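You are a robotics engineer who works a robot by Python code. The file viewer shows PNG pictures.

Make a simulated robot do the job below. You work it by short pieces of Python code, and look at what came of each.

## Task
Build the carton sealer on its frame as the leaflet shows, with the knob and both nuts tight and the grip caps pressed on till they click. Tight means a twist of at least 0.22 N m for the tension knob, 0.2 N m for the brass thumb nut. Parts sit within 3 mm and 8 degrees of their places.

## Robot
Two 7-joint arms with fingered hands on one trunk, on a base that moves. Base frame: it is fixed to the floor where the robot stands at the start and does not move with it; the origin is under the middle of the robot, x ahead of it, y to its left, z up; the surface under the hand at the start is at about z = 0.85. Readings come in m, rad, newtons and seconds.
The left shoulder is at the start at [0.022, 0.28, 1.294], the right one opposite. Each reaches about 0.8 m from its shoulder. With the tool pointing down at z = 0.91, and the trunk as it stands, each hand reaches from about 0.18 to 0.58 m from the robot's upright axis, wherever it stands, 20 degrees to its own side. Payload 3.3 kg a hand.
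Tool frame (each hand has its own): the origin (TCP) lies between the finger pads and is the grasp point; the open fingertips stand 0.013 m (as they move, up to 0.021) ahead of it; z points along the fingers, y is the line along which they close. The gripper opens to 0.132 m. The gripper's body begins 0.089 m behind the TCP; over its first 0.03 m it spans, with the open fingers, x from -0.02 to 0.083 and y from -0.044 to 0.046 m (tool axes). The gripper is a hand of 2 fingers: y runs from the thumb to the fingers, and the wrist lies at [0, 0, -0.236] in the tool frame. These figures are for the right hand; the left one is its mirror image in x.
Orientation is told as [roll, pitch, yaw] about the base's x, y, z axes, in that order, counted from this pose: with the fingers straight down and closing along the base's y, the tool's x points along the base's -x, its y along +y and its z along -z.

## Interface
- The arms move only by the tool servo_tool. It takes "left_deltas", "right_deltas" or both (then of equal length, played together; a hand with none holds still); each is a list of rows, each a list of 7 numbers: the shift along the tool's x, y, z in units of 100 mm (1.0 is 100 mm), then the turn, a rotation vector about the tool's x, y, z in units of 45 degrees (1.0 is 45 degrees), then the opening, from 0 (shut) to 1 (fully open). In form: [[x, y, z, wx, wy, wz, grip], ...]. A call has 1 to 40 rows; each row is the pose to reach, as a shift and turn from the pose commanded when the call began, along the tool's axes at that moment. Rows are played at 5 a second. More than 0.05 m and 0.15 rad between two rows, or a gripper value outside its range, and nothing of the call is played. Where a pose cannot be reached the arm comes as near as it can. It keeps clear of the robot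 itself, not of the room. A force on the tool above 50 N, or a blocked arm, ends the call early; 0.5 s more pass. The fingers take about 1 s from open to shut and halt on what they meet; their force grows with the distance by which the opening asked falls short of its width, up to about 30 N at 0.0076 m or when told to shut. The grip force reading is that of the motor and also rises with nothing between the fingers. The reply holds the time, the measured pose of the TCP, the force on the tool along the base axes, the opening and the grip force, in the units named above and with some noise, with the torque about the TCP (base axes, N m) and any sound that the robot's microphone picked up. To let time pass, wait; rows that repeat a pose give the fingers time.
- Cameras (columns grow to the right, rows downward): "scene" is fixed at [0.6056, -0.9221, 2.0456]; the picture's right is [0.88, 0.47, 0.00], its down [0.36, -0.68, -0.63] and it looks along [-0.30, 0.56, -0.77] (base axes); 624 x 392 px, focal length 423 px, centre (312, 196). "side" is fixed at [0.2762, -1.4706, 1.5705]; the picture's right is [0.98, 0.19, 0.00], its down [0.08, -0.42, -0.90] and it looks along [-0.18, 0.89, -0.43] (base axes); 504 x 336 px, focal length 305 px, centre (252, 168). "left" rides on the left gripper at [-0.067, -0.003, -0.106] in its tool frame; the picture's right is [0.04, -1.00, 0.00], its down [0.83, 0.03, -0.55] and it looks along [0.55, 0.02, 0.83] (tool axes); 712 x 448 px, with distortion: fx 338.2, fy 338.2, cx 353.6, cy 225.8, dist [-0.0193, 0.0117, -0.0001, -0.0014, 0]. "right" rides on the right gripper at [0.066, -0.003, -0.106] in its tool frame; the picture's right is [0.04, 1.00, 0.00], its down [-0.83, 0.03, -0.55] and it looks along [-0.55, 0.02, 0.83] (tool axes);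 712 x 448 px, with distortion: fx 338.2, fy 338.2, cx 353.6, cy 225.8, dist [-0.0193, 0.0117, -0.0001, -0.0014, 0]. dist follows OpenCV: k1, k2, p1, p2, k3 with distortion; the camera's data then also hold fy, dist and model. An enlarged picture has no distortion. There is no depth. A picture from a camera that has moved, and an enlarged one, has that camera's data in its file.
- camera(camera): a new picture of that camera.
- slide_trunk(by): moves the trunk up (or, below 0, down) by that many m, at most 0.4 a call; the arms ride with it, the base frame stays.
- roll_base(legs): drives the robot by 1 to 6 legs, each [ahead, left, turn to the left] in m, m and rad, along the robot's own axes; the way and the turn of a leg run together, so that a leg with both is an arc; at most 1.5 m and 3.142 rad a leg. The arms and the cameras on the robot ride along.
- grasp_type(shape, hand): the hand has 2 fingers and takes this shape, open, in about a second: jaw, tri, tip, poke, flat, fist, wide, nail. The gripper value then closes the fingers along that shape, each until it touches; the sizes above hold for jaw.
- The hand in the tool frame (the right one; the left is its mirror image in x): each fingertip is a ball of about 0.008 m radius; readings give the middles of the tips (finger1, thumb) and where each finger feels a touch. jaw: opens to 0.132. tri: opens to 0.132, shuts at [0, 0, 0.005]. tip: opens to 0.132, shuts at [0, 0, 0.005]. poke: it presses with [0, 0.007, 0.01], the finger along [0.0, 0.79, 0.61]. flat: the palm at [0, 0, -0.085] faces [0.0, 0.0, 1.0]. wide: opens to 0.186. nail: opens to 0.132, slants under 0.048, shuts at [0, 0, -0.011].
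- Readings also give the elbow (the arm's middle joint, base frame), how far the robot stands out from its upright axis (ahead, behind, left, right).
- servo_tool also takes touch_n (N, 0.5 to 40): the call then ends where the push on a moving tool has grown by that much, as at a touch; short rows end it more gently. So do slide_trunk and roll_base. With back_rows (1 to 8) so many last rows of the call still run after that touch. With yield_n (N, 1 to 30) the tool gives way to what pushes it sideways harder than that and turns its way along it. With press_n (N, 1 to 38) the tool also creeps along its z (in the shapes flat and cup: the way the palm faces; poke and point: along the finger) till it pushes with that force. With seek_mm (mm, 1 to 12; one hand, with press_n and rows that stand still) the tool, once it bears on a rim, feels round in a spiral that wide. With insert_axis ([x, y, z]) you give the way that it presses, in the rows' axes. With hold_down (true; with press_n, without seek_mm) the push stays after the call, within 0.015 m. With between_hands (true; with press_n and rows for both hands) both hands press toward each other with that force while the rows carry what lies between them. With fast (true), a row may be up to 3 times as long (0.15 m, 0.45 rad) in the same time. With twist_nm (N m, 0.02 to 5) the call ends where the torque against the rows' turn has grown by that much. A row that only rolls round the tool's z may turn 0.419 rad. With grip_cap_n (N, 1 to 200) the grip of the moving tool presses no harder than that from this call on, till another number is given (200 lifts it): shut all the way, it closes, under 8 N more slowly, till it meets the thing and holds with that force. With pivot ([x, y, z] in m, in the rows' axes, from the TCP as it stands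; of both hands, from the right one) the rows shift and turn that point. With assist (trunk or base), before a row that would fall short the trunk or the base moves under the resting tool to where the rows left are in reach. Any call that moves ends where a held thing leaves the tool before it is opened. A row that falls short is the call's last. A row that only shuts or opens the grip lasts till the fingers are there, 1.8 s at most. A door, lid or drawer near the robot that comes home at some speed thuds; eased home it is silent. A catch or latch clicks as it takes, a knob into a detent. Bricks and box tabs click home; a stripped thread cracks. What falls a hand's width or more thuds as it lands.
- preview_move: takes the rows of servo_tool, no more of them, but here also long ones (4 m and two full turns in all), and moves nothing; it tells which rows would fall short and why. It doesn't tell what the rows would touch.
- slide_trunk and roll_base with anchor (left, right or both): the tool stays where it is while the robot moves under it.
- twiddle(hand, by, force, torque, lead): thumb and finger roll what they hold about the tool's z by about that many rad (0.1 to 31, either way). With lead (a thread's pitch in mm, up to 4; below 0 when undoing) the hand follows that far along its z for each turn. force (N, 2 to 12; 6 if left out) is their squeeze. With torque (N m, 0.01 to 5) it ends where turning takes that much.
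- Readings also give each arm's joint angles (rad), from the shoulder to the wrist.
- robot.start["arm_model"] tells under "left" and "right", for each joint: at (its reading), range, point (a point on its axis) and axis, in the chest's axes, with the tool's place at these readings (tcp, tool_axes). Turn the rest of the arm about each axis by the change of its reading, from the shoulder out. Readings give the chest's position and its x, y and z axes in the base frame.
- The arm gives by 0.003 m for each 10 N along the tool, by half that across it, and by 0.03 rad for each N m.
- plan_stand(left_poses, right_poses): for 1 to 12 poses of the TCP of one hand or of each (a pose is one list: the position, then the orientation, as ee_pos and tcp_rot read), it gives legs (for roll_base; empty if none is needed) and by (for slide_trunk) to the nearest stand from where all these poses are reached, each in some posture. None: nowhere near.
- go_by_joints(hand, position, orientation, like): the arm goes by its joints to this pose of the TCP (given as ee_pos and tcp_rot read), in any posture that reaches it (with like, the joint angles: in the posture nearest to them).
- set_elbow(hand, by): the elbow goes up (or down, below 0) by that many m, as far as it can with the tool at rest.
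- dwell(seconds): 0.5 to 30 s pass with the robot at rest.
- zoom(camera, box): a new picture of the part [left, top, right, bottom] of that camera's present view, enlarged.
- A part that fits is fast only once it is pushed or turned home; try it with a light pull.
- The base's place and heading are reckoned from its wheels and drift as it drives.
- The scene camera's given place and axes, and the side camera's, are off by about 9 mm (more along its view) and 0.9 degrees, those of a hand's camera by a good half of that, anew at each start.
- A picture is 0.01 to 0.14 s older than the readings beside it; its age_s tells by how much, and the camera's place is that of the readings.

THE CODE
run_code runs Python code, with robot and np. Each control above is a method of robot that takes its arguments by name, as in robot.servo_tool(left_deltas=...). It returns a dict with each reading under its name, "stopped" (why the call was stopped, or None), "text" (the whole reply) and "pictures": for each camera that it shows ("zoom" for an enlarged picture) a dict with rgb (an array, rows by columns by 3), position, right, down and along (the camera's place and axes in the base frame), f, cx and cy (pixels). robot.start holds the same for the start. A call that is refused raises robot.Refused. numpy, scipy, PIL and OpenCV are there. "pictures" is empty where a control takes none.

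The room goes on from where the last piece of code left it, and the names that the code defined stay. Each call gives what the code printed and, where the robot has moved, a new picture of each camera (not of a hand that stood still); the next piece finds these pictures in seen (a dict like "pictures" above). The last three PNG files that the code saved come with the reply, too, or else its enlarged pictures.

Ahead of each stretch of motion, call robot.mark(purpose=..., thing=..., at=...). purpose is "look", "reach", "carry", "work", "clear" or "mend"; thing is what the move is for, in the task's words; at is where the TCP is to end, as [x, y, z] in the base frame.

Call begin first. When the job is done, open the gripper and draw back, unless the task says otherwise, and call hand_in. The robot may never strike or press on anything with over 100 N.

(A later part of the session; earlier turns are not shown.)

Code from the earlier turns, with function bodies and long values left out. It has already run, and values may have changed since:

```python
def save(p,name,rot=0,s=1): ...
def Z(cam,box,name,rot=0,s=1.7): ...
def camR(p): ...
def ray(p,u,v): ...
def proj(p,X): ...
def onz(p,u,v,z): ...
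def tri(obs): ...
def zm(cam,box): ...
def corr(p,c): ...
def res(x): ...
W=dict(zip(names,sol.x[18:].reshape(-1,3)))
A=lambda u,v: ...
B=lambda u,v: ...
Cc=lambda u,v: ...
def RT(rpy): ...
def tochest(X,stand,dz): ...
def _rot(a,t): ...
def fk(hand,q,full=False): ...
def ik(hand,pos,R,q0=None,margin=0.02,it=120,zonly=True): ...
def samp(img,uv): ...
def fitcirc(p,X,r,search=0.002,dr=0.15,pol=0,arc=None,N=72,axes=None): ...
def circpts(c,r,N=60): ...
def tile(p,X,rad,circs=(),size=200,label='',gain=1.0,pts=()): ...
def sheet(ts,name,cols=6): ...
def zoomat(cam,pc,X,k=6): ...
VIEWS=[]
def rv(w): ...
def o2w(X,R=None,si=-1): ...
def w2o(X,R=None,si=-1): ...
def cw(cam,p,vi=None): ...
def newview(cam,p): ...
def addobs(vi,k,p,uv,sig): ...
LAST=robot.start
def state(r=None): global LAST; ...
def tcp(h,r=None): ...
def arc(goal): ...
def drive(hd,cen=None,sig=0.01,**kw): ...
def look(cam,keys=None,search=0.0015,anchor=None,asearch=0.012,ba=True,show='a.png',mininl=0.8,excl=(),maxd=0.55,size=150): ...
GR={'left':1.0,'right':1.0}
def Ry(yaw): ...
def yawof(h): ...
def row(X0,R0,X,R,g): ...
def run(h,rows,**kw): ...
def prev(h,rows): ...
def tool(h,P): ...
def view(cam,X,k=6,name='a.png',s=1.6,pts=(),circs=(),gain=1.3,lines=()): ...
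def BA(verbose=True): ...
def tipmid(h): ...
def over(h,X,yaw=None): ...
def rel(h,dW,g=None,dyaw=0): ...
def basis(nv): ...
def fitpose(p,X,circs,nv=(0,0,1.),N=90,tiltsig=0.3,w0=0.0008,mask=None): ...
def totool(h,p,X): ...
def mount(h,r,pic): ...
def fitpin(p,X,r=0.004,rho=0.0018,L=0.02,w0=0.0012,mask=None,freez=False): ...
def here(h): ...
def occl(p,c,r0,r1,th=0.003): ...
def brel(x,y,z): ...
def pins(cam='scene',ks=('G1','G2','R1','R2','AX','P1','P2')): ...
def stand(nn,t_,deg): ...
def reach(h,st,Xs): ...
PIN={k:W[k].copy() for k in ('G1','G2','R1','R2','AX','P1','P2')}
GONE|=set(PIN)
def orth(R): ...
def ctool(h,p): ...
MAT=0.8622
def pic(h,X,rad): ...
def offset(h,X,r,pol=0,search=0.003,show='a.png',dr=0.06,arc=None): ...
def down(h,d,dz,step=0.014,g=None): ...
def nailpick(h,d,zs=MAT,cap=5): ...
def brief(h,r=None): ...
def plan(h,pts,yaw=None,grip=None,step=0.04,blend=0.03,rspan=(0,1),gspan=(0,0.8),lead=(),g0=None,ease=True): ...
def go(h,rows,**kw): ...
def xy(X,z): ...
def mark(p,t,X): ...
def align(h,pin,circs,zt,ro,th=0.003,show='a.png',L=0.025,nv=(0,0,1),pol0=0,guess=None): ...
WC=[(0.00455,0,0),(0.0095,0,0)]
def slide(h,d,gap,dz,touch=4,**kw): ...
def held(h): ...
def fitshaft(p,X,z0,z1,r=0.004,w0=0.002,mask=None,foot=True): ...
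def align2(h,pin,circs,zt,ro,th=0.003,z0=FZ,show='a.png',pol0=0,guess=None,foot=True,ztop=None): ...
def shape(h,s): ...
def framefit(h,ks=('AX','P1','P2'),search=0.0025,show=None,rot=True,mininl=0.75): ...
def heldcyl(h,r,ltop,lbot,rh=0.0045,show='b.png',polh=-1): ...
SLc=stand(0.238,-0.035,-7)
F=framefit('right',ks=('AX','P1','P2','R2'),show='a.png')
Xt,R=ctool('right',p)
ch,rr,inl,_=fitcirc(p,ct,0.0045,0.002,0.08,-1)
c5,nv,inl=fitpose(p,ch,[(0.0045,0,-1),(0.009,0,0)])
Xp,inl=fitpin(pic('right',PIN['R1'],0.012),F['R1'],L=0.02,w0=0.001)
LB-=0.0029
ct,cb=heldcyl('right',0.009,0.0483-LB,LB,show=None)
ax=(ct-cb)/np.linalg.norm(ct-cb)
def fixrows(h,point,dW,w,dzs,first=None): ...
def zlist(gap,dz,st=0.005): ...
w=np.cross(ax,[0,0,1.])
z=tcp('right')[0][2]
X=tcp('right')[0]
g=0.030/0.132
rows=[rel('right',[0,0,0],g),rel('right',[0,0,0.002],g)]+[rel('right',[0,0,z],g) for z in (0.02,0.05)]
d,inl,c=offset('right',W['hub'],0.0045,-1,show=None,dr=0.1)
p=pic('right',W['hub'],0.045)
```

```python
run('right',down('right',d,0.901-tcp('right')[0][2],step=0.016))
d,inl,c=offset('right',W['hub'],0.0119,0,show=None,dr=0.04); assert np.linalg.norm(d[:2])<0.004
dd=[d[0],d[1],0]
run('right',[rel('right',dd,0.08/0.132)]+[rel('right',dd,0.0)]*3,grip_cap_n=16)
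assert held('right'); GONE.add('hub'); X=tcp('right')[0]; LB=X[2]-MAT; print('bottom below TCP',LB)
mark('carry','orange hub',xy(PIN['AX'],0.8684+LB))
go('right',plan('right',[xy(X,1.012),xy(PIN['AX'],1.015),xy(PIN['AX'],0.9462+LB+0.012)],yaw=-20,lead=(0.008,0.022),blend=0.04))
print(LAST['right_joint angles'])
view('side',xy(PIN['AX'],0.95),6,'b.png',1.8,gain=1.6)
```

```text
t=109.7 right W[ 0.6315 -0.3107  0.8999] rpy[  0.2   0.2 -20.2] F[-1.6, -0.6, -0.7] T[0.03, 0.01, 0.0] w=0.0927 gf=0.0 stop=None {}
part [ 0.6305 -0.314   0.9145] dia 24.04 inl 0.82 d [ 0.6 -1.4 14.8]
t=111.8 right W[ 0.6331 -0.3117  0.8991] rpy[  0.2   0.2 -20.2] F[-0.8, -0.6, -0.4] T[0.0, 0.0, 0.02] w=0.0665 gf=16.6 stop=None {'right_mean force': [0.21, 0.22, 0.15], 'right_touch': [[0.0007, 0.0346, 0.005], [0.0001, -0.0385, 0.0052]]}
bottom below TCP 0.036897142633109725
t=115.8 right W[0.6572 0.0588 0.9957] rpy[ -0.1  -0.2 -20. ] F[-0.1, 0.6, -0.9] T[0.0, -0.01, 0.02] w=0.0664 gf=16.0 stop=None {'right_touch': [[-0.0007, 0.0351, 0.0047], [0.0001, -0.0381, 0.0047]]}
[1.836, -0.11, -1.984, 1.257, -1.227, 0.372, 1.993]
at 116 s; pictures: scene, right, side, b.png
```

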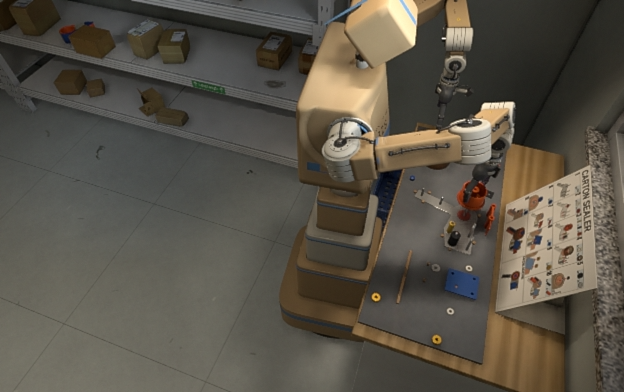

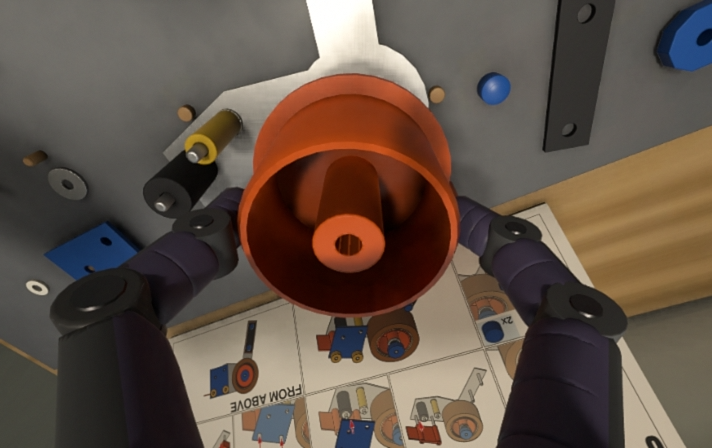

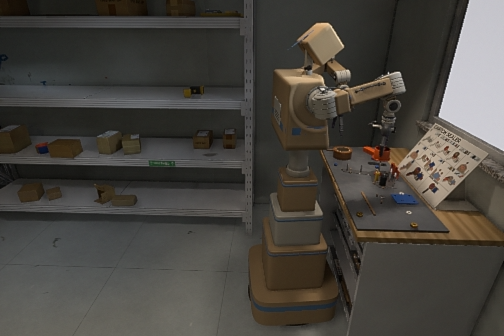

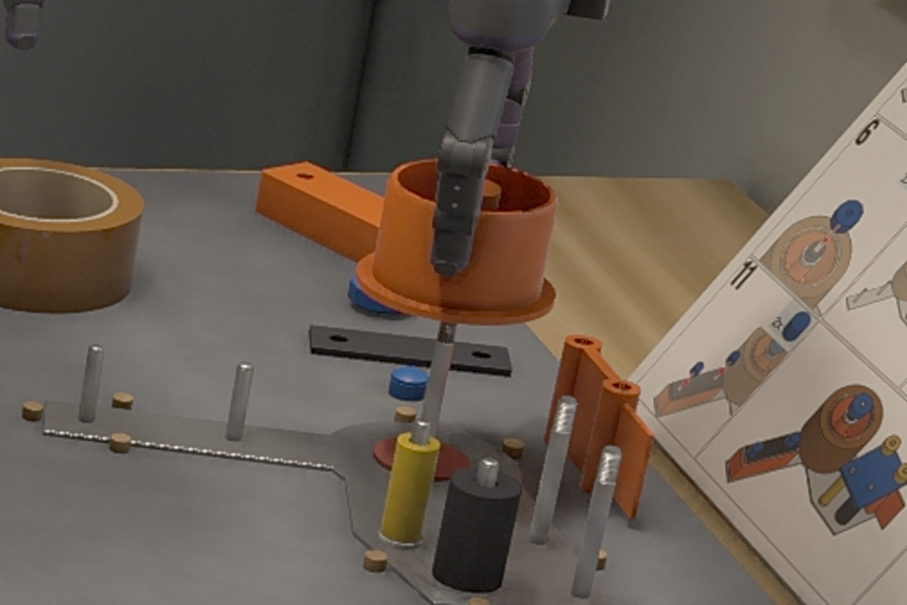

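```python
vi=look('right',search=0.002,show=None,mininl=0.75)
CURV={}
_cw=cw
def cw(cam,p,vi=None):
    if vi is None and cam in('left','right'):
        for i in range(len(VIEWS)-1,max(-1,len(VIEWS)-6),-1):
            if VIEWS[i]['cam']==cam and np.allclose(VIEWS[i]['pos'],p['position'],atol=1e-6): vi=i;break
    return _cw(cam,p,vi)
F=framefit('right',ks=('R1','R2'),show=None,rot=False,mininl=0.5,search=0.0015)
p=pic('right',tool('right',[0,0,-0.005]),0.05); Xt,R=ctool('right',p)
c0=fitcirc(p,Xt+R@[-0.0007,-0.0015,-(0.0523-LB)],0.01194,0.003,0.05,0)[0]
ct,nv,inl=fitpose(p,c0,[(0.00454,0,-1),(0.01194,0,0),(0.03534,0,0)]); cb=ct-nv*0.0523
print('hub top',(R.T@(ct-Xt)*1000).round(1),np.degrees(nv[:2]),inl,'bottom',cb,'AX',F['AX'],PIN['AX'])
t1=tile(p,ct,0.045,[(ct,0.01194),(ct,0.03534)],size=450)
ts=[t1]
for cam in('scene','side'):
    q=view(cam,xy(PIN['AX'],0.94),6,None)
    Xs,i2=fitshaft(q,PIN['AX'],0.8690,0.92,foot=False,w0=0.0015); print(cam,'shaft',Xs,i2)
    ts.append(tile(q,xy(PIN['AX'],0.95),0.07,[(cb,0.044),(ct,0.03534),(xy(Xs,0.9),0.004)],size=450,gain=1.5))
sheet(ts,'a.png')
```

```text
right view 17 ['w2', 'sw', 'h1', 'bpA', 'bpB', 'pg5']
BA med 0.26 out [] drift [-3.4  0.1 -0.   0.  -0.  -5.9] view [ 0.  -0.3  0.1 -0.5 -0.3 -0.9]
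frame from {'R1': [-0.1, 0.0], 'R2': [0.1, -0.0]} shift [ 1.1 -0.5] rot 0
hub top [ -0.2  -3.1 -16.4] [-0.3486  0.1732] 0.9333333333333332 bottom [0.6569 0.0563 0.9592] AX [0.6597 0.06   0.9462] [0.659  0.061  0.9462]
scene shaft [0.6589 0.0616 0.9462] 0.75
side shaft [0.6589 0.0607 0.9462] 0.6666666666666666
at 116 s; pictures: a.png
```

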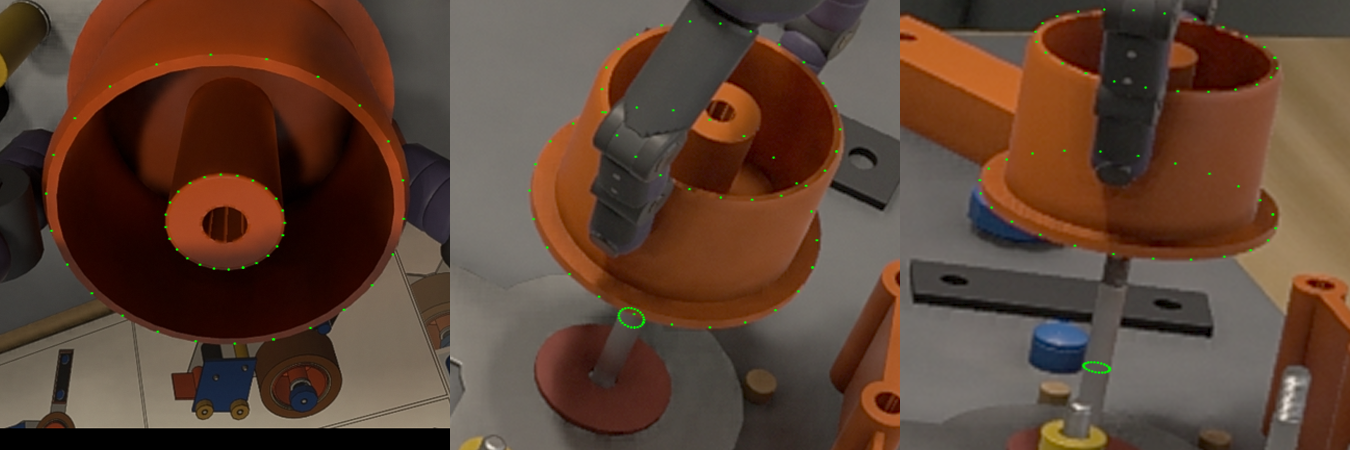

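```python
AXp=np.array([0.6592,0.0605,0.9462]); d=AXp-cb
run('right',fixrows('right',cb,d,np.cross(nv,[0,0,1.]),[-0.001]+zlist(-d[2],0.8684-0.0015-cb[2]),first=2),touch_n=6)
view('side',xy(AXp,0.9),6,'a.png',1.6,gain=1.6)
```

```text
t=121.1 right W[0.6606 0.0635 0.905 ] rpy[ -0.1   0.2 -20. ] F[0.6, 0.2, 1.4] T[0.02, -0.01, -0.01] w=0.0662 gf=16.5 stop=stopped in row 22 (right hand): the force on the tool changed by as much as was asked; the commanded pose now  {'right_touch': [[0.0001, 0.035, 0.005], [0.0005, -0.0383, 0.0052]]}
at 121 s; pictures: scene, right, side, a.png
```

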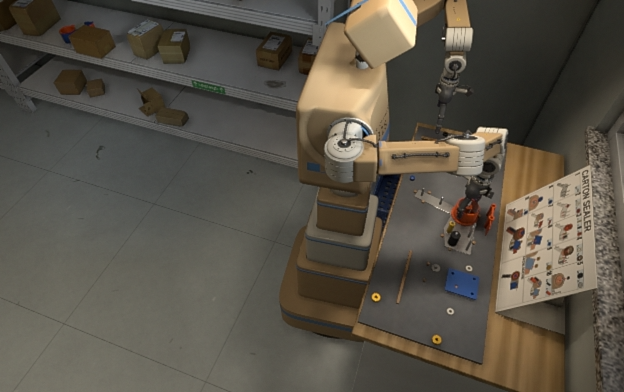

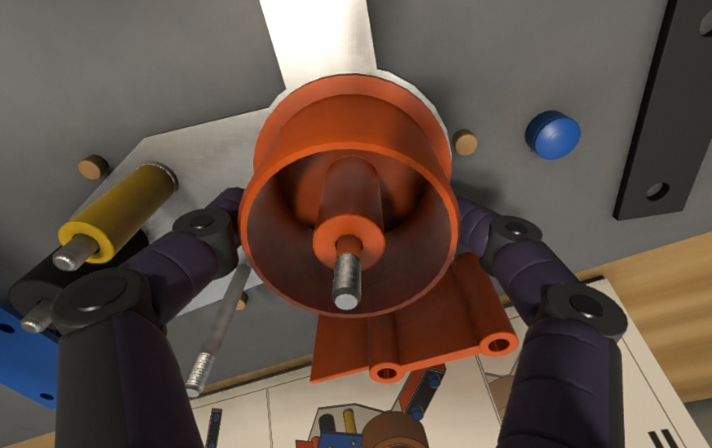

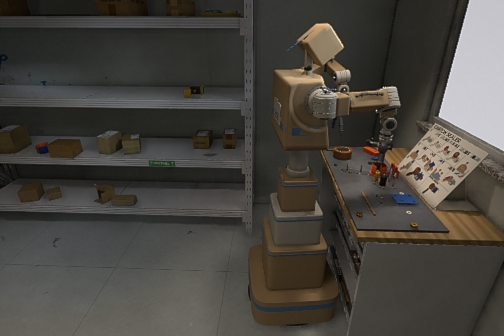

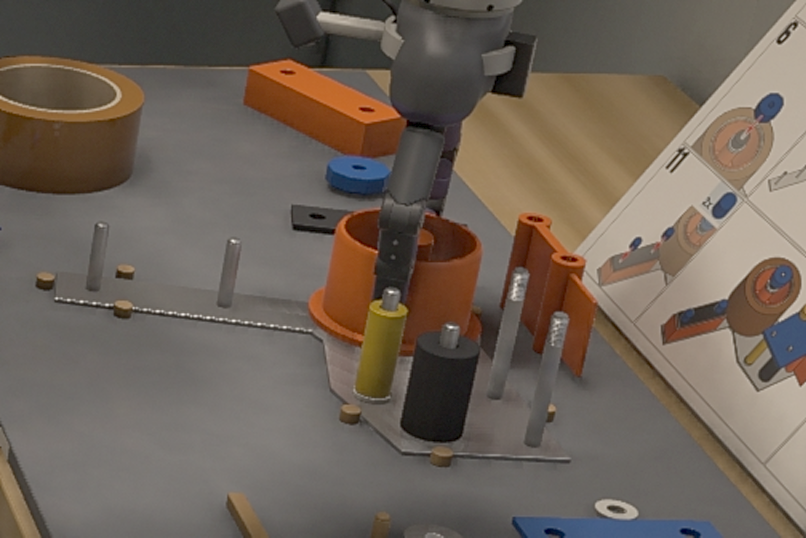

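```python
X=tcp('right')[0]; g=0.088/0.132
mark('clear','orange hub',xy(X,0.99))
run('right',[rel('right',[0,0,0],g),rel('right',[0,0,0.002],g)]+[rel('right',[0,0,z],g) for z in (0.02,0.055,0.085)],grip_cap_n=30)
mark('reach','white washer',xy(W['w3'],0.8585))
shape('right','nail')
go('right',plan('right',[xy(W['w3'],0.99),xy(W['w3'],0.882)],yaw=-80,grip=0.027/0.132,step=0.035,blend=0.045,rspan=(0,0.65),gspan=(0,0.6)))
d,inl,c=offset('right',W['w3'],0.0095,1,show=None); print(LAST['right_fingertips'])
```

```text
t=123.5 right W[0.661  0.0642 0.99  ] rpy[ -0.1   0.2 -19.9] F[-0.2, -0.8, -0.9] T[0.01, 0.01, -0.03] w=0.0888 gf=0.0 stop=None {}
t=127.5 right W[ 0.731  -0.1346  0.8829] rpy[  0.1   0.1 -80.1] F[1.1, -0.5, -0.6] T[-0.01, 0.01, -0.01] w=0.0289 gf=0.1 stop=None {}
part [ 0.731  -0.1312  0.8653] dia 19.09 inl 1.0 d [  0.1   4.7 -17.9]
[[-0.0002, 0.0218, -0.011], [0.0, -0.0222, -0.0112]]
at 128 s; pictures: scene, right, side, 571_zoom.png
```

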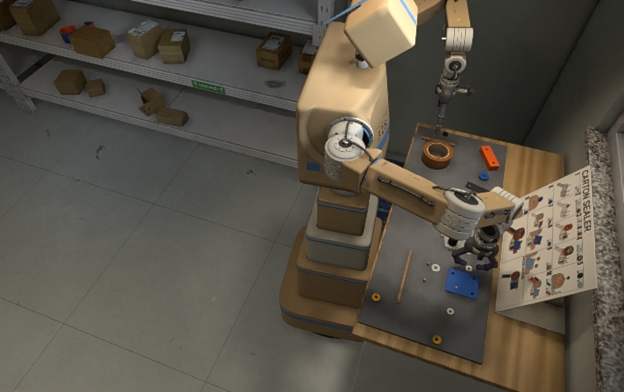

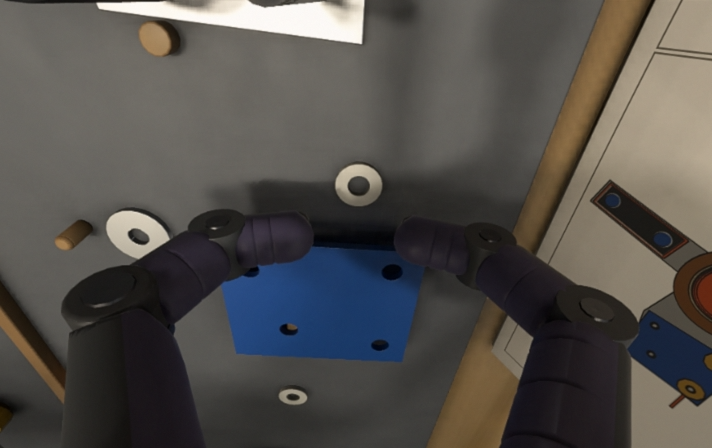

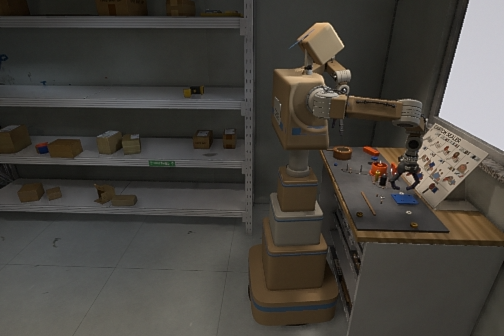

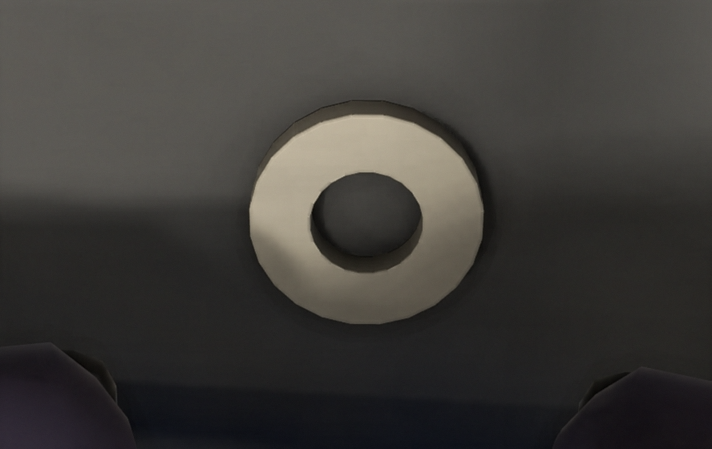

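```python
def nailpick(h,d,X,r,pol=1,zs=MAT,cap=5):
    z=tcp(h)[0][2]; run(h,down(h,d,zs-0.0022-z))
    d,inl,c=offset(h,X,r,pol,show=None); assert np.linalg.norm(d[:2])<0.004 and inl>0.4
    dd=[d[0],d[1],0]
    run(h,[rel(h,dd)]*3+[rel(h,dd,0.0)]*4,press_n=3,grip_cap_n=cap)
    if LAST[h+'_grip_force']<0.7*cap: run(h,[rel(h,[0,0,0],0.0)]*2,press_n=3,grip_cap_n=cap)
    assert held(h)
nailpick('right',d,W['w3'],0.0095)
GONE.add('w3'); X=tcp('right')[0]
mark('carry','white washer',xy(PIN['R1'],0.917))
go('right',plan('right',[xy(X,0.968),xy(PIN['R1'],0.972),xy(PIN['R1'],0.949)],yaw=-48,lead=(0.008,0.016,0.026),blend=0.03,step=0.035,rspan=(0.3,0.95)))
assert held('right')
d=align('right','R1',WC,-0.0048,0.0095,L=0.008)
```

```text
t=128.6 right W[ 0.7302 -0.1282  0.8602] rpy[  0.    0.1 -80. ] F[-0.3, -0.1, -0.4] T[0.0, -0.02, 0.0] w=0.0289 gf=0.0 stop=None {}
part [ 0.729  -0.1305  0.8653] dia 19.07 inl 0.99 d [ 0.1 -0.9  5.5]
t=130.5 right W[ 0.7307 -0.1289  0.8582] rpy[  0.1   0.1 -80. ] F[-0.2, 0.7, 2.5] T[-0.01, -0.03, 0.01] w=0.0123 gf=5.5 stop=None {'right_mean force': [-0.38, 0.07, 2.89], 'right_touch': [[-0.0003, 0.0066, -0.0055], [0.0001, -0.0106, -0.0055]]}
t=133.2 right W[ 0.6349 -0.0298  0.9483] rpy[  0.1  -0.  -47.8] F[-0.1, -0.1, -0.6] T[0.03, 0.01, -0.01] w=0.0113 gf=5.4 stop=None {'right_touch': [[0.0013, 0.0055, -0.0038], [-0.0001, -0.0112, -0.0038]]}
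held [-0.3 -3.9 -6.4] tilt [-1.3 -1.4] 0.49 pin [ 0.6344 -0.0295  0.9264] 0.91 d [  2.9   3.1 -27.2]
at 133 s; pictures: scene, right, side, a.png
```

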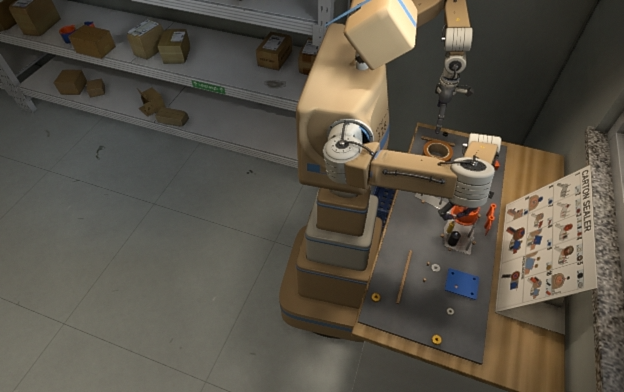

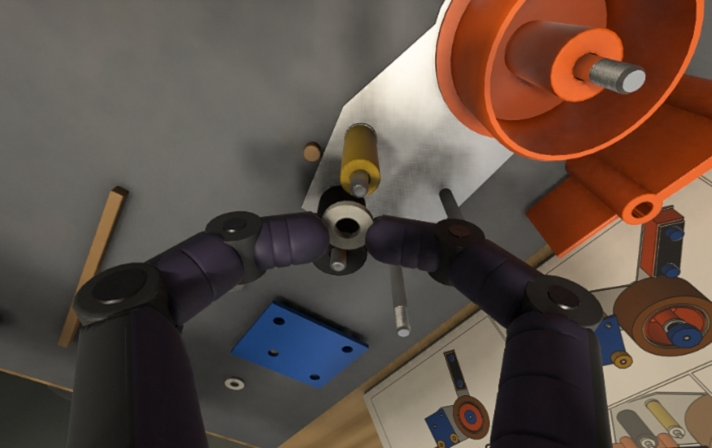

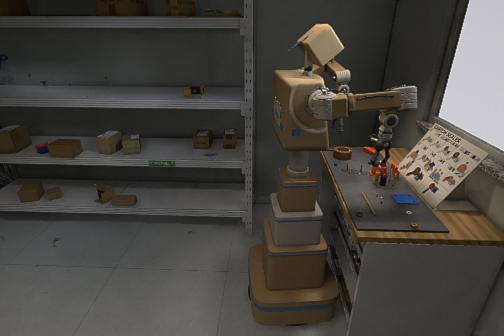

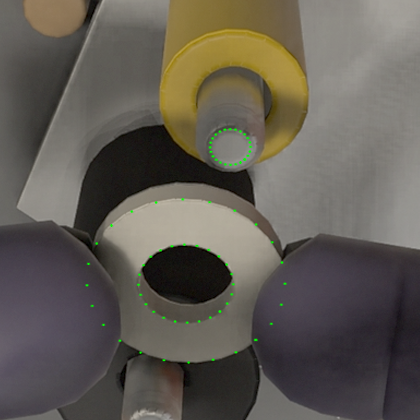

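```python
gap=-d[2]-0.003
run('right',fixrows('right',tcp('right')[0],d,np.zeros(3),zlist(gap,-gap-0.0085),first=2),touch_n=4)
view('right',tool('right',[0,0,0.0]),4,'a.png',0.9,gain=1.5)
```

```text
t=135.1 right W[ 0.635  -0.0269  0.916 ] rpy[ -0.1   0.1 -48.1] F[1.3, 0.1, 0.6] T[0.01, -0.02, -0.03] w=0.0113 gf=4.6 stop=None {'right_touch': [[0.0, 0.0062, -0.0043], [-0.0004, -0.0113, -0.0036]]}
at 135 s; pictures: scene, right, side, a.png
```

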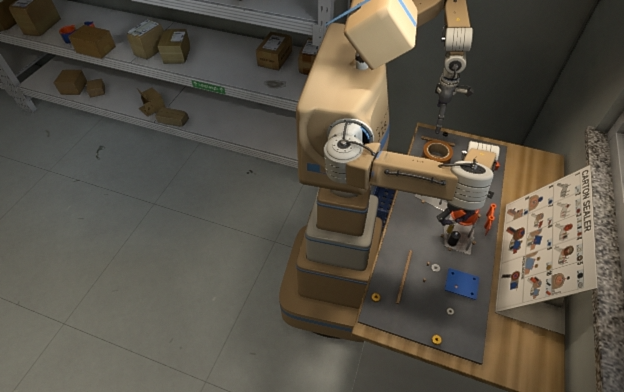

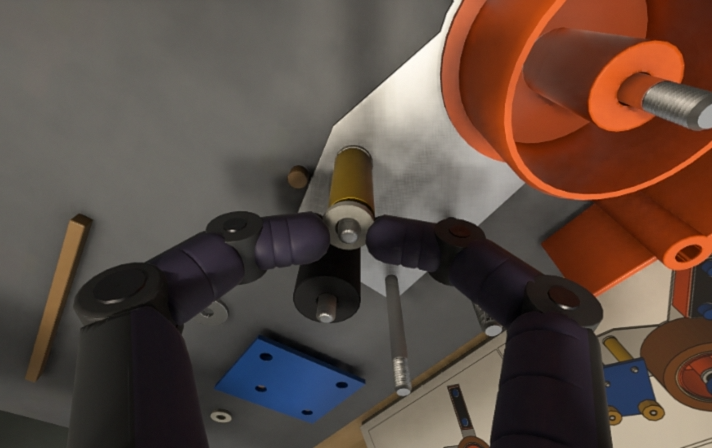

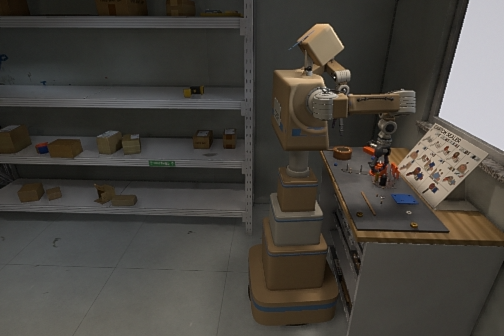

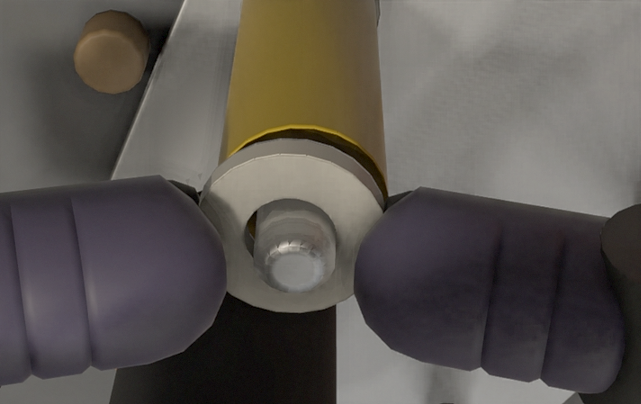

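```python
X=tcp('right')[0]; g=0.027/0.132
mark('clear','white washer',xy(X,0.96))
run('right',[rel('right',[0,0,0],g),rel('right',[0,0,0.002],g)],grip_cap_n=30)
mark('reach','white washer',xy(W['w2'],0.8585))
go('right',plan('right',[xy(X,0.968),xy(W['w2'],0.965),xy(W['w2'],0.882)],yaw=-62,lead=(0.012,),step=0.042,blend=0.04,rspan=(0.2,0.8)))
d,inl,c=offset('right',W['w2'],0.0095,1,show=None,search=0.004); assert inl>0.8
nailpick('right',d,c,0.0095)
GONE.add('w2'); X=tcp('right')[0]
mark('carry','white washer',xy(PIN['R2'],0.917))
go('right',plan('right',[xy(X,0.968),xy(PIN['R2'],0.972),xy(PIN['R2'],0.949)],yaw=-12,lead=(0.008,0.016,0.026),blend=0.04,step=0.04,rspan=(0.15,0.9)))
assert held('right')
d=align('right','R2',WC,-0.0048,0.0095,L=0.008)
```

```text
t=136.7 right W[ 0.6346 -0.0256  0.9182] rpy[ -0.1  -0.1 -48.1] F[0.0, 0.5, 0.3] T[-0.04, 0.01, 0.0] w=0.0265 gf=0.1 stop=None {}
t=140.1 right W[ 0.7237 -0.2966  0.881 ] rpy[ -0.1   0.1 -61.8] F[0.3, 0.1, -0.6] T[0.02, -0.01, 0.02] w=0.0266 gf=0.0 stop=None {}
part [ 0.7208 -0.2949  0.8653] dia 18.9 inl 1.0 d [ -2.5   3.8 -15. ]
t=140.9 right W[ 0.7191 -0.2922  0.8591] rpy[ -0.1   0.1 -61.8] F[0.1, -0.3, -0.4] T[-0.03, 0.04, 0.02] w=0.0266 gf=0.0 stop=None {}
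part [ 0.7206 -0.2947  0.8653] dia 19.02 inl 1.0 d [ 0.7 -1.5  5.6]
t=142.8 right W[ 0.7221 -0.2935  0.8585] rpy[ -0.1   0.1 -61.8] F[0.4, 0.9, 2.4] T[-0.05, -0.01, -0.03] w=0.0133 gf=5.0 stop=None {'right_mean force': [-0.17, 0.04, 2.31], 'right_touch': [[-0.0011, 0.008, -0.0064], [0.0008, -0.0099, -0.0065]]}
t=146.5 right W[ 0.6555 -0.0685  0.9472] rpy[ -0.2   0.2 -12.3] F[-0.4, 0.4, -0.4] T[0.01, 0.01, 0.03] w=0.0116 gf=5.3 stop=None {'right_touch': [[0.0004, 0.0082, -0.004], [0.0003, -0.0101, -0.0042]]}
held [-0.8 -2.6 -5.9] tilt [-0.4 -1.4] 0.73 pin [ 0.6561 -0.0661  0.9264] 0.84 d [  2.1   4.3 -25.3]
at 147 s; pictures: scene, right, side, a.png
```

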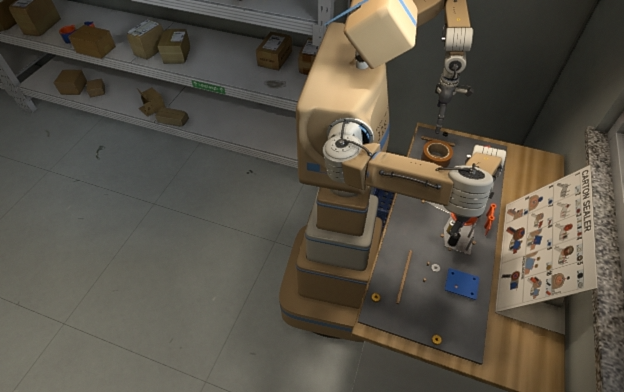

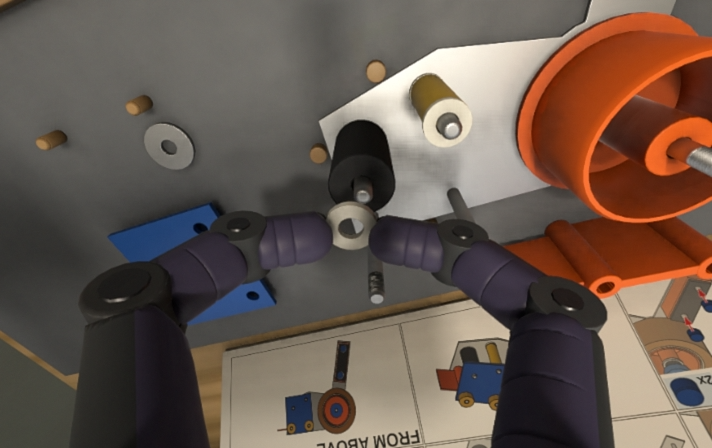

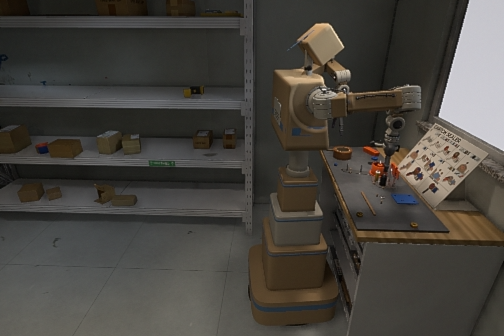

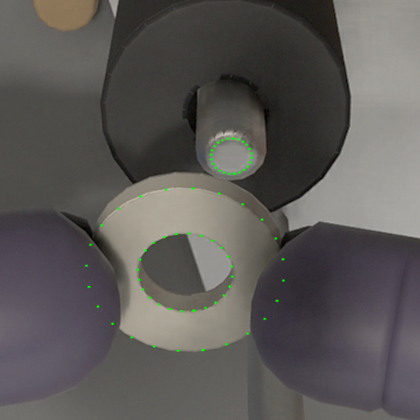

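```python
gap=-d[2]-0.003
run('right',fixrows('right',tcp('right')[0],d,np.zeros(3),zlist(gap,-gap-0.0080),first=2),touch_n=4)
view('right',tool('right',[0,0,0.0]),4,'a.png',0.9,gain=1.5)
```

```text
t=148.5 right W[ 0.6567 -0.0625  0.918 ] rpy[ -0.2   0.2 -12.3] F[-0.4, -1.9, 0.7] T[-0.04, -0.02, 0.01] w=0.0109 gf=4.8 stop=None {'right_touch': [[-0.0003, 0.0087, -0.004], [-0.0003, -0.0106, -0.004]]}
at 149 s; pictures: scene, right, side, a.png
```

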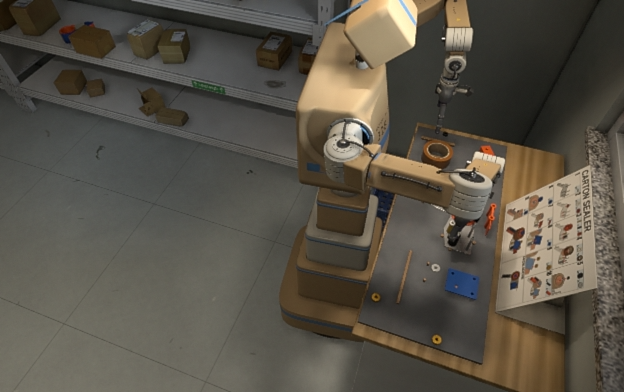

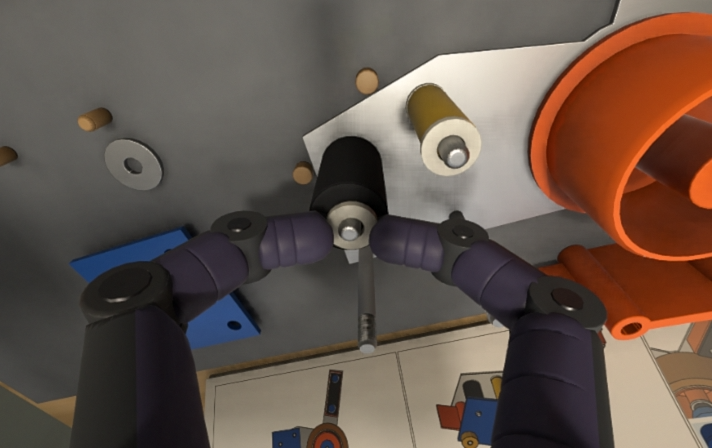

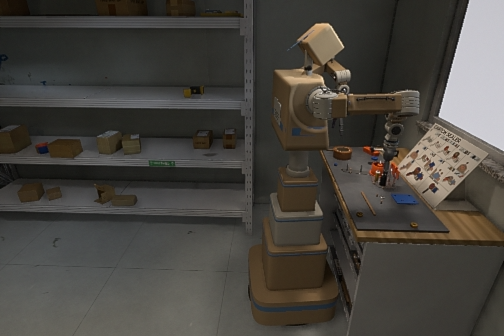

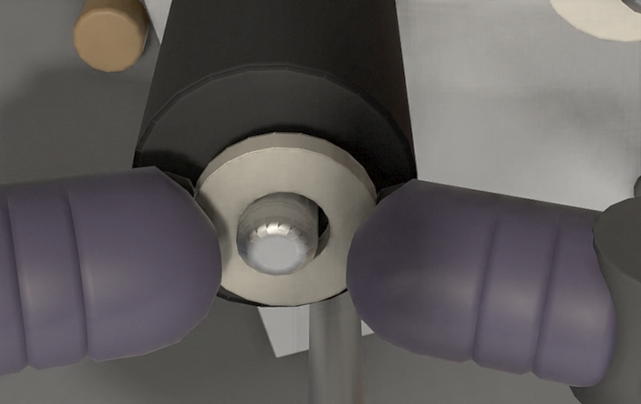

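```python
X=tcp('right')[0]; g=0.034/0.132
mark('clear','white washer',xy(W['sw'],0.98))
rows=[rel('right',[0,-0.0005,-0.002],0.0),rel('right',[0,-0.0005,-0.002],0.024/0.132),rel('right',[0,-0.0005,-0.002],0.024/0.132)]
run('right',rows,grip_cap_n=30)
go('right',plan('right',[xy(X,0.985),xy(W['sw'],0.985)],yaw=8,grip=g,lead=(0.012,),step=0.04,blend=0.035,rspan=(0.3,1),gspan=(0.3,1)))
look('right',search=0.002,show=None)
print(reach('left',SLc,[(*W[k][:2],z) for k,z in [('tape',.89),('tape',.99),('AX',.9),('AX',1.03),('spring',.86),('spring',.97),('knob',.86),('knob',.98)]]))
mark('reach','tape roll',xy(W['tape'],0.9))
drive(SLc[2],SLc[:2],sig=0.004)
look('right',anchor=['nut2'],asearch=0.008,search=0.002,show=None,ba=False)
look('left',anchor=['tape'],asearch=0.008,search=0.002,show=None)
print(tcp('left')[0],W['tape'])
p=pic('left',W['tape'],0.06)
for r0 in (0.038,0.041,0.053): print(fitcirc(p,W['tape'],r0,0.001,0.05,0))
view('scene',xy(PIN['R1'],0.9),5,'a.png',1.4)
```

```text
t=149.8 right W[ 0.6558 -0.0632  0.9151] rpy[ -0.2   0.2 -12.3] F[-0.3, 0.7, 0.2] T[0.01, 0.02, 0.01] w=0.0218 gf=0.1 stop=None {'right_mean force': [0.01, 0.03, -0.29]}
t=151.8 right W[ 0.6385 -0.1787  0.9851] rpy[ 0.1 -0.5  8.1] F[0.2, -0.1, -0.1] T[0.01, 0.0, -0.01] w=0.0318 gf=0.0 stop=None {}
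right view 18 ['sw', 'nut2', 'h1', 'h2', 'gdA', 'pg5']
BA med 0.27 out [] drift [-4.   0.1 -0.   0.  -0.  -6.1] view [-0.5 -0.3 -0.2  0.5  0.8  0. ]
[0, 0, 0, 0, 0, 0, 0, 0]
None [0.2412, -0.0009, 0.014] 153.1
anchor nut2 [-1.9 -0.2  0. ] 8.5 0.76
right view 19 ['sw', 'nut2', 'h2', 'h3', 'pg6']
anchor tape [2.2 0.5 0. ] 75.9 1.0
left view 20 ['tape', 'pg1', 'pg3']
BA med 0.27 out [] drift [-4.1 -1.5 -0.   0.   0.  -2.1] view [-0.5 -0.  -0.2  0.   0.7 -1. ]
[0.5262 0.2724 1.0076] [0.4897 0.2727 0.9105]
(array([0.4897, 0.2727, 0.9105]), np.float64(0.03795705702598777), np.float64(1.0), 0.2339623970924777)
(array([0.4897, 0.2726, 0.9105]), np.float64(0.040588272629761994), np.float64(0.9166666666666666), 0.26194568686283787)
(array([0.4898, 0.2726, 0.9105]), np.float64(0.05402084587219978), np.float64(1.0), 0.27259604944936044)
at 153 s; pictures: scene, right, left, side, a.png
```

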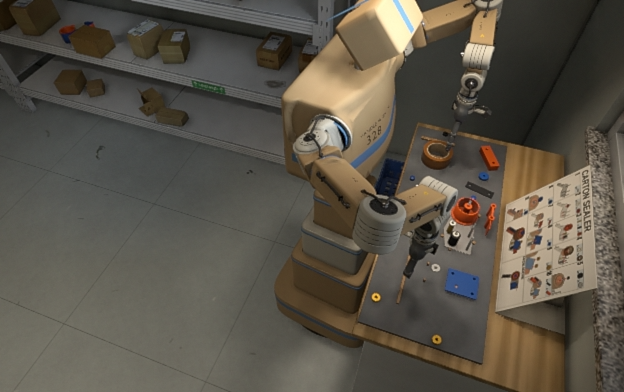

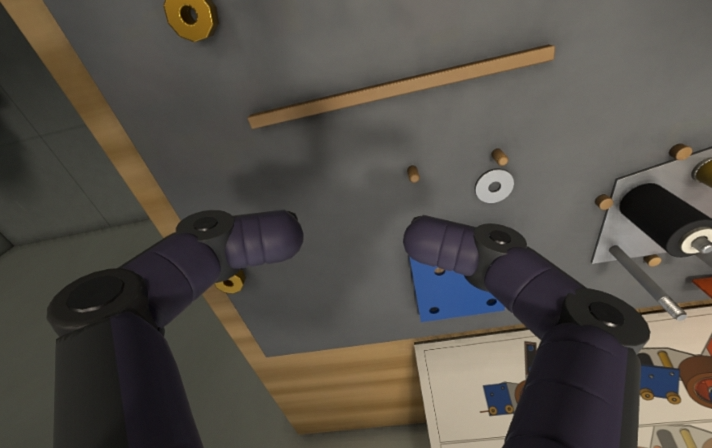

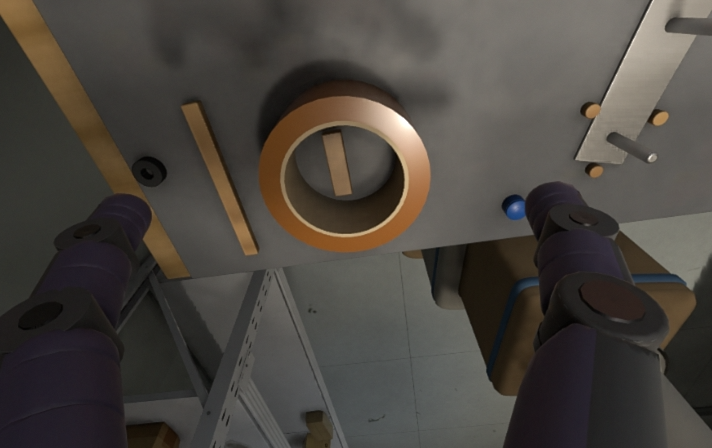

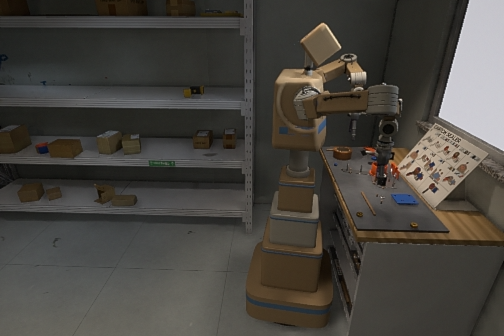

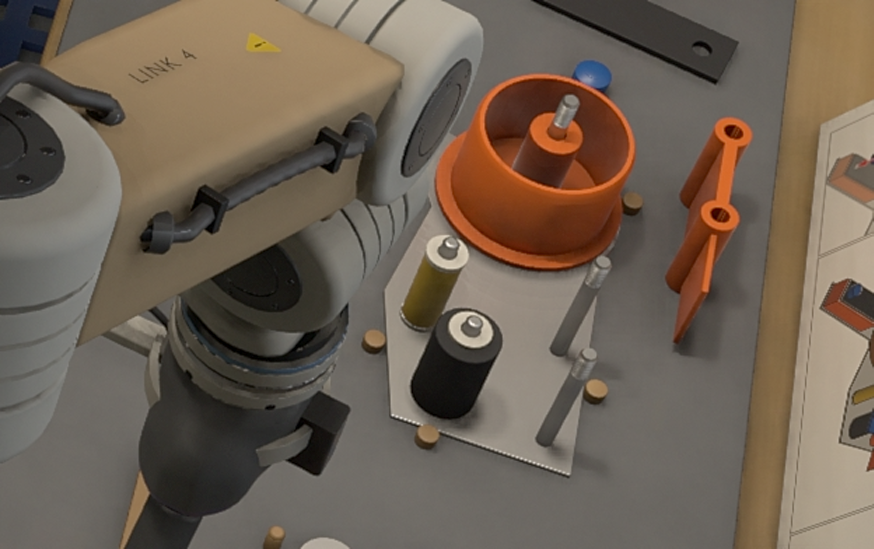

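```python
go('left',plan('left',[xy(W['tape'],0.965),xy(W['tape'],0.935)],yaw=4,step=0.03,blend=0.03))
d,inl,c=offset('left',W['tape'],0.038,-1,show=None,dr=0.02,search=0.005); assert inl>0.6
run('left',down('left',d,0.899-tcp('left')[0][2],step=0.016))
d,inl,c=offset('left',c,0.038,-1,show=None,dr=0.02); assert np.linalg.norm(d[:2])<0.004
dd=[d[0],d[1],0]
run('left',[rel('left',dd,0.114/0.132)]+[rel('left',dd,0.0)]*3,grip_cap_n=22)
assert held('left'); GONE.add('tape'); X=tcp('left')[0]; LB=X[2]-MAT; print('bottom below TCP',LB)
mark('carry','tape roll',xy(PIN['AX'],0.8715+LB))
go('left',plan('left',[xy(X,0.995),xy(PIN['AX'],1.008),xy(PIN['AX'],0.9462+LB+0.006)],yaw=4,lead=(0.008,),blend=0.04,step=0.038))
print(LAST['left_joint angles'])
view('side',xy(PIN['AX'],0.95),6,'b.png',1.8,gain=1.6)
```

```text
t=154.3 left W[0.4891 0.2721 0.9365] rpy[0.  0.2 4.2] F[-0.8, -0.3, -0.9] T[-0.01, 0.02, -0.04] w=0.1319 gf=0.1 stop=None {}
part [0.4898 0.2719 0.9105] dia 76.54 inl 0.96 d [  1.1  -0.5 -25.9]
t=155.6 left W[0.4895 0.2718 0.8985] rpy[0.  0.2 4.2] F[0.1, 0.7, 0.1] T[0.03, -0.04, -0.02] w=0.1319 gf=0.1 stop=None {}
part [0.4903 0.2719 0.9105] dia 75.2 inl 0.9 d [ 1.2  0.4 13.9]
t=157.7 left W[0.4896 0.273  0.8973] rpy[0.1 0.2 4.2] F[1.0, -0.4, -0.4] T[0.08, 0.0, 0.02] w=0.1014 gf=22.4 stop=None {'left_mean force': [-0.3, 0.19, 0.37], 'left_touch': [[-0.0011, 0.0533, 0.0063], [0.0003, -0.0547, 0.0029]]}
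bottom below TCP 0.03509893767542438
t=160.6 left W[0.6627 0.0595 0.9889] rpy[ 0.  -0.2  4.1] F[0.1, 0.7, -2.3] T[0.0, -0.01, 0.01] w=0.1007 gf=22.0 stop=None {'left_touch': [[-0.002, 0.0529, 0.0068], [0.0011, -0.055, 0.0023]]}
[1.831, -0.117, -2.014, 1.239, -1.196, 0.38, -1.71]
at 161 s; pictures: scene, left, side, b.png
```

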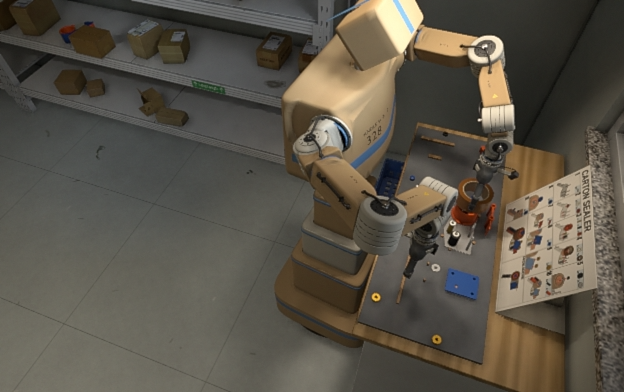

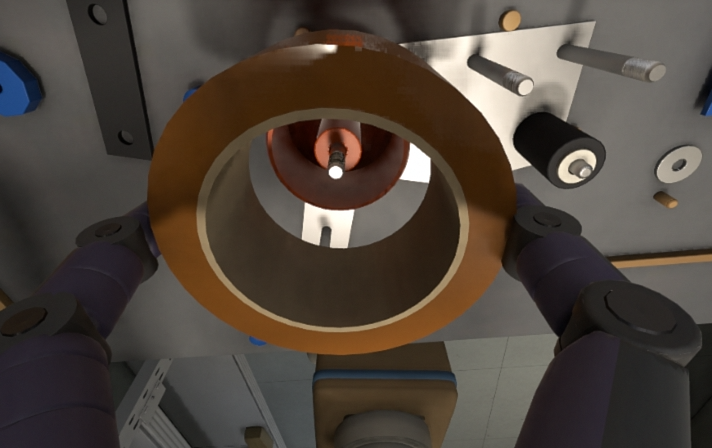

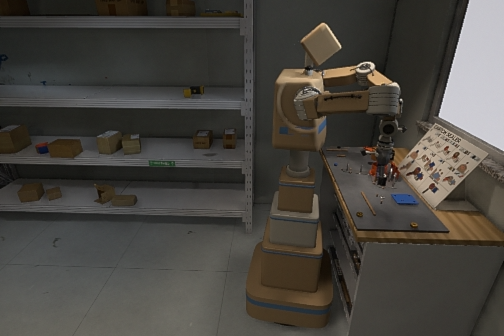

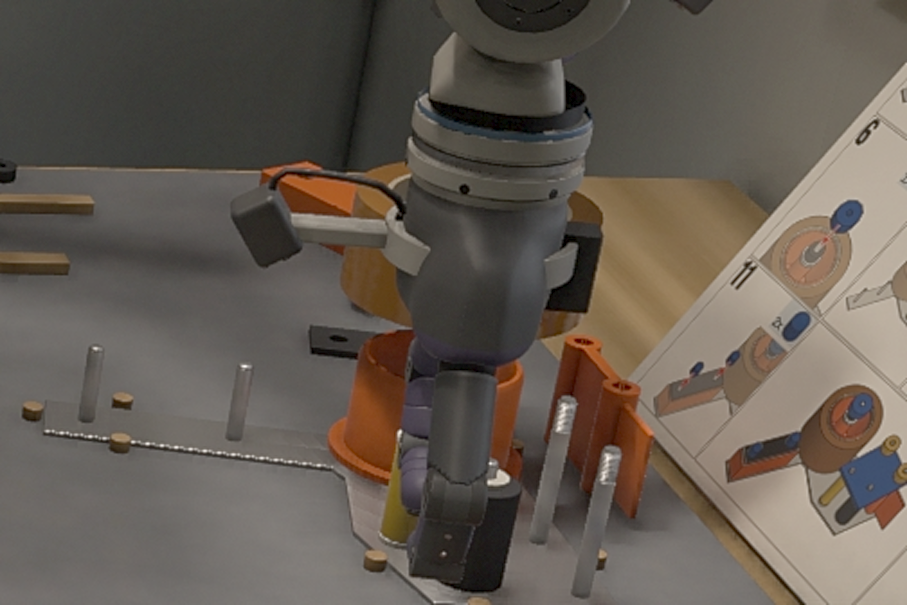

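```python
HZ=0.9208
p=cw('left',zm('left',[140,15,530,365])); Xt,R=ctool('left',p)
c0=fitcirc(p,Xt+R@[0,-0.001,-(0.0483-LB)],0.038,0.004,0.03,-1)[0]
ct,nv,inl=fitpose(p,c0,[(0.03797,0,-1),(0.0406,0,0),(0.054,0,0)],w0=0.001); cb=ct-nv*0.0483
print('tape top',(R.T@(ct-Xt)*1000).round(1),np.degrees(nv[:2]),inl,'bottom',cb)
q=pic('left',xy(PIN['AX'],HZ),0.04)
ch,rr,i1,_=fitcirc(q,xy(PIN['AX'],HZ),0.03534,0.003,0.0,0,arc=(np.pi*0.55,np.pi*1.5)); cbo,r2,i2,_=fitcirc(q,xy(PIN['AX'],HZ),0.01194,0.003,0.03,0); ca,r3,i3,_=fitcirc(q,PIN['AX'],0.003,0.003,0.08,0)
print(ch,i1,cbo,r2,i2,ca,r3,i3)
sheet([tile(p,ct,0.06,[(ct,0.038),(ct,0.054),(cb,0.038)],size=450),tile(q,ch,0.04,[(ch,0.03534),(cbo,r2),(ca,r3)],size=450)],'a.png')
```

```text
tape top [  0.6  -0.8 -13.6] [-0.0095  0.4077] 0.8666666666666667 bottom [0.6611 0.0583 0.9543]
[0.6593 0.0604 0.9208] 0.9305555555555556 [0.6594 0.0605 0.9208] 0.012019382541726449 0.7638888888888888 [0.659  0.0605 0.9462] 0.0030293065894523904 1.0
at 161 s; pictures: a.png
```

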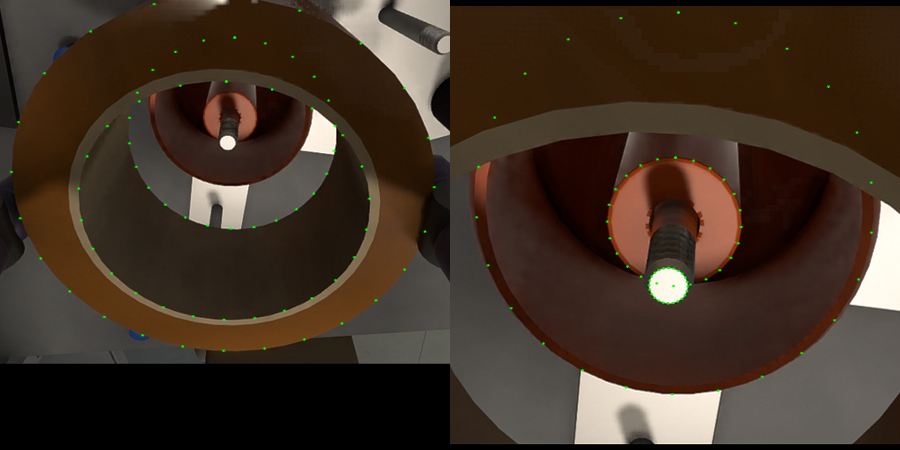

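```python
d=ch-cb
run('left',fixrows('left',cb,d,np.cross(nv,[0,0,1.]),zlist(-d[2],0.8705-0.002-cb[2]),first=2),touch_n=8)
view('scene',xy(PIN['AX'],0.9),6,'a.png',1.4)
```

```text
t=165.1 left W[0.6593 0.0612 0.9059] rpy[ 0.5 -0.2  4.1] F[0.6, -0.2, -1.0] T[0.01, 0.01, -0.03] w=0.1006 gf=21.7 stop=stopped in row 19 (left hand): the force on the tool changed by as much as was asked; the commanded pose now l {'left_touch': [[-0.001, 0.0525, 0.0063], [0.0001, -0.053, 0.0031]]}
at 165 s; pictures: scene, left, side, a.png
```

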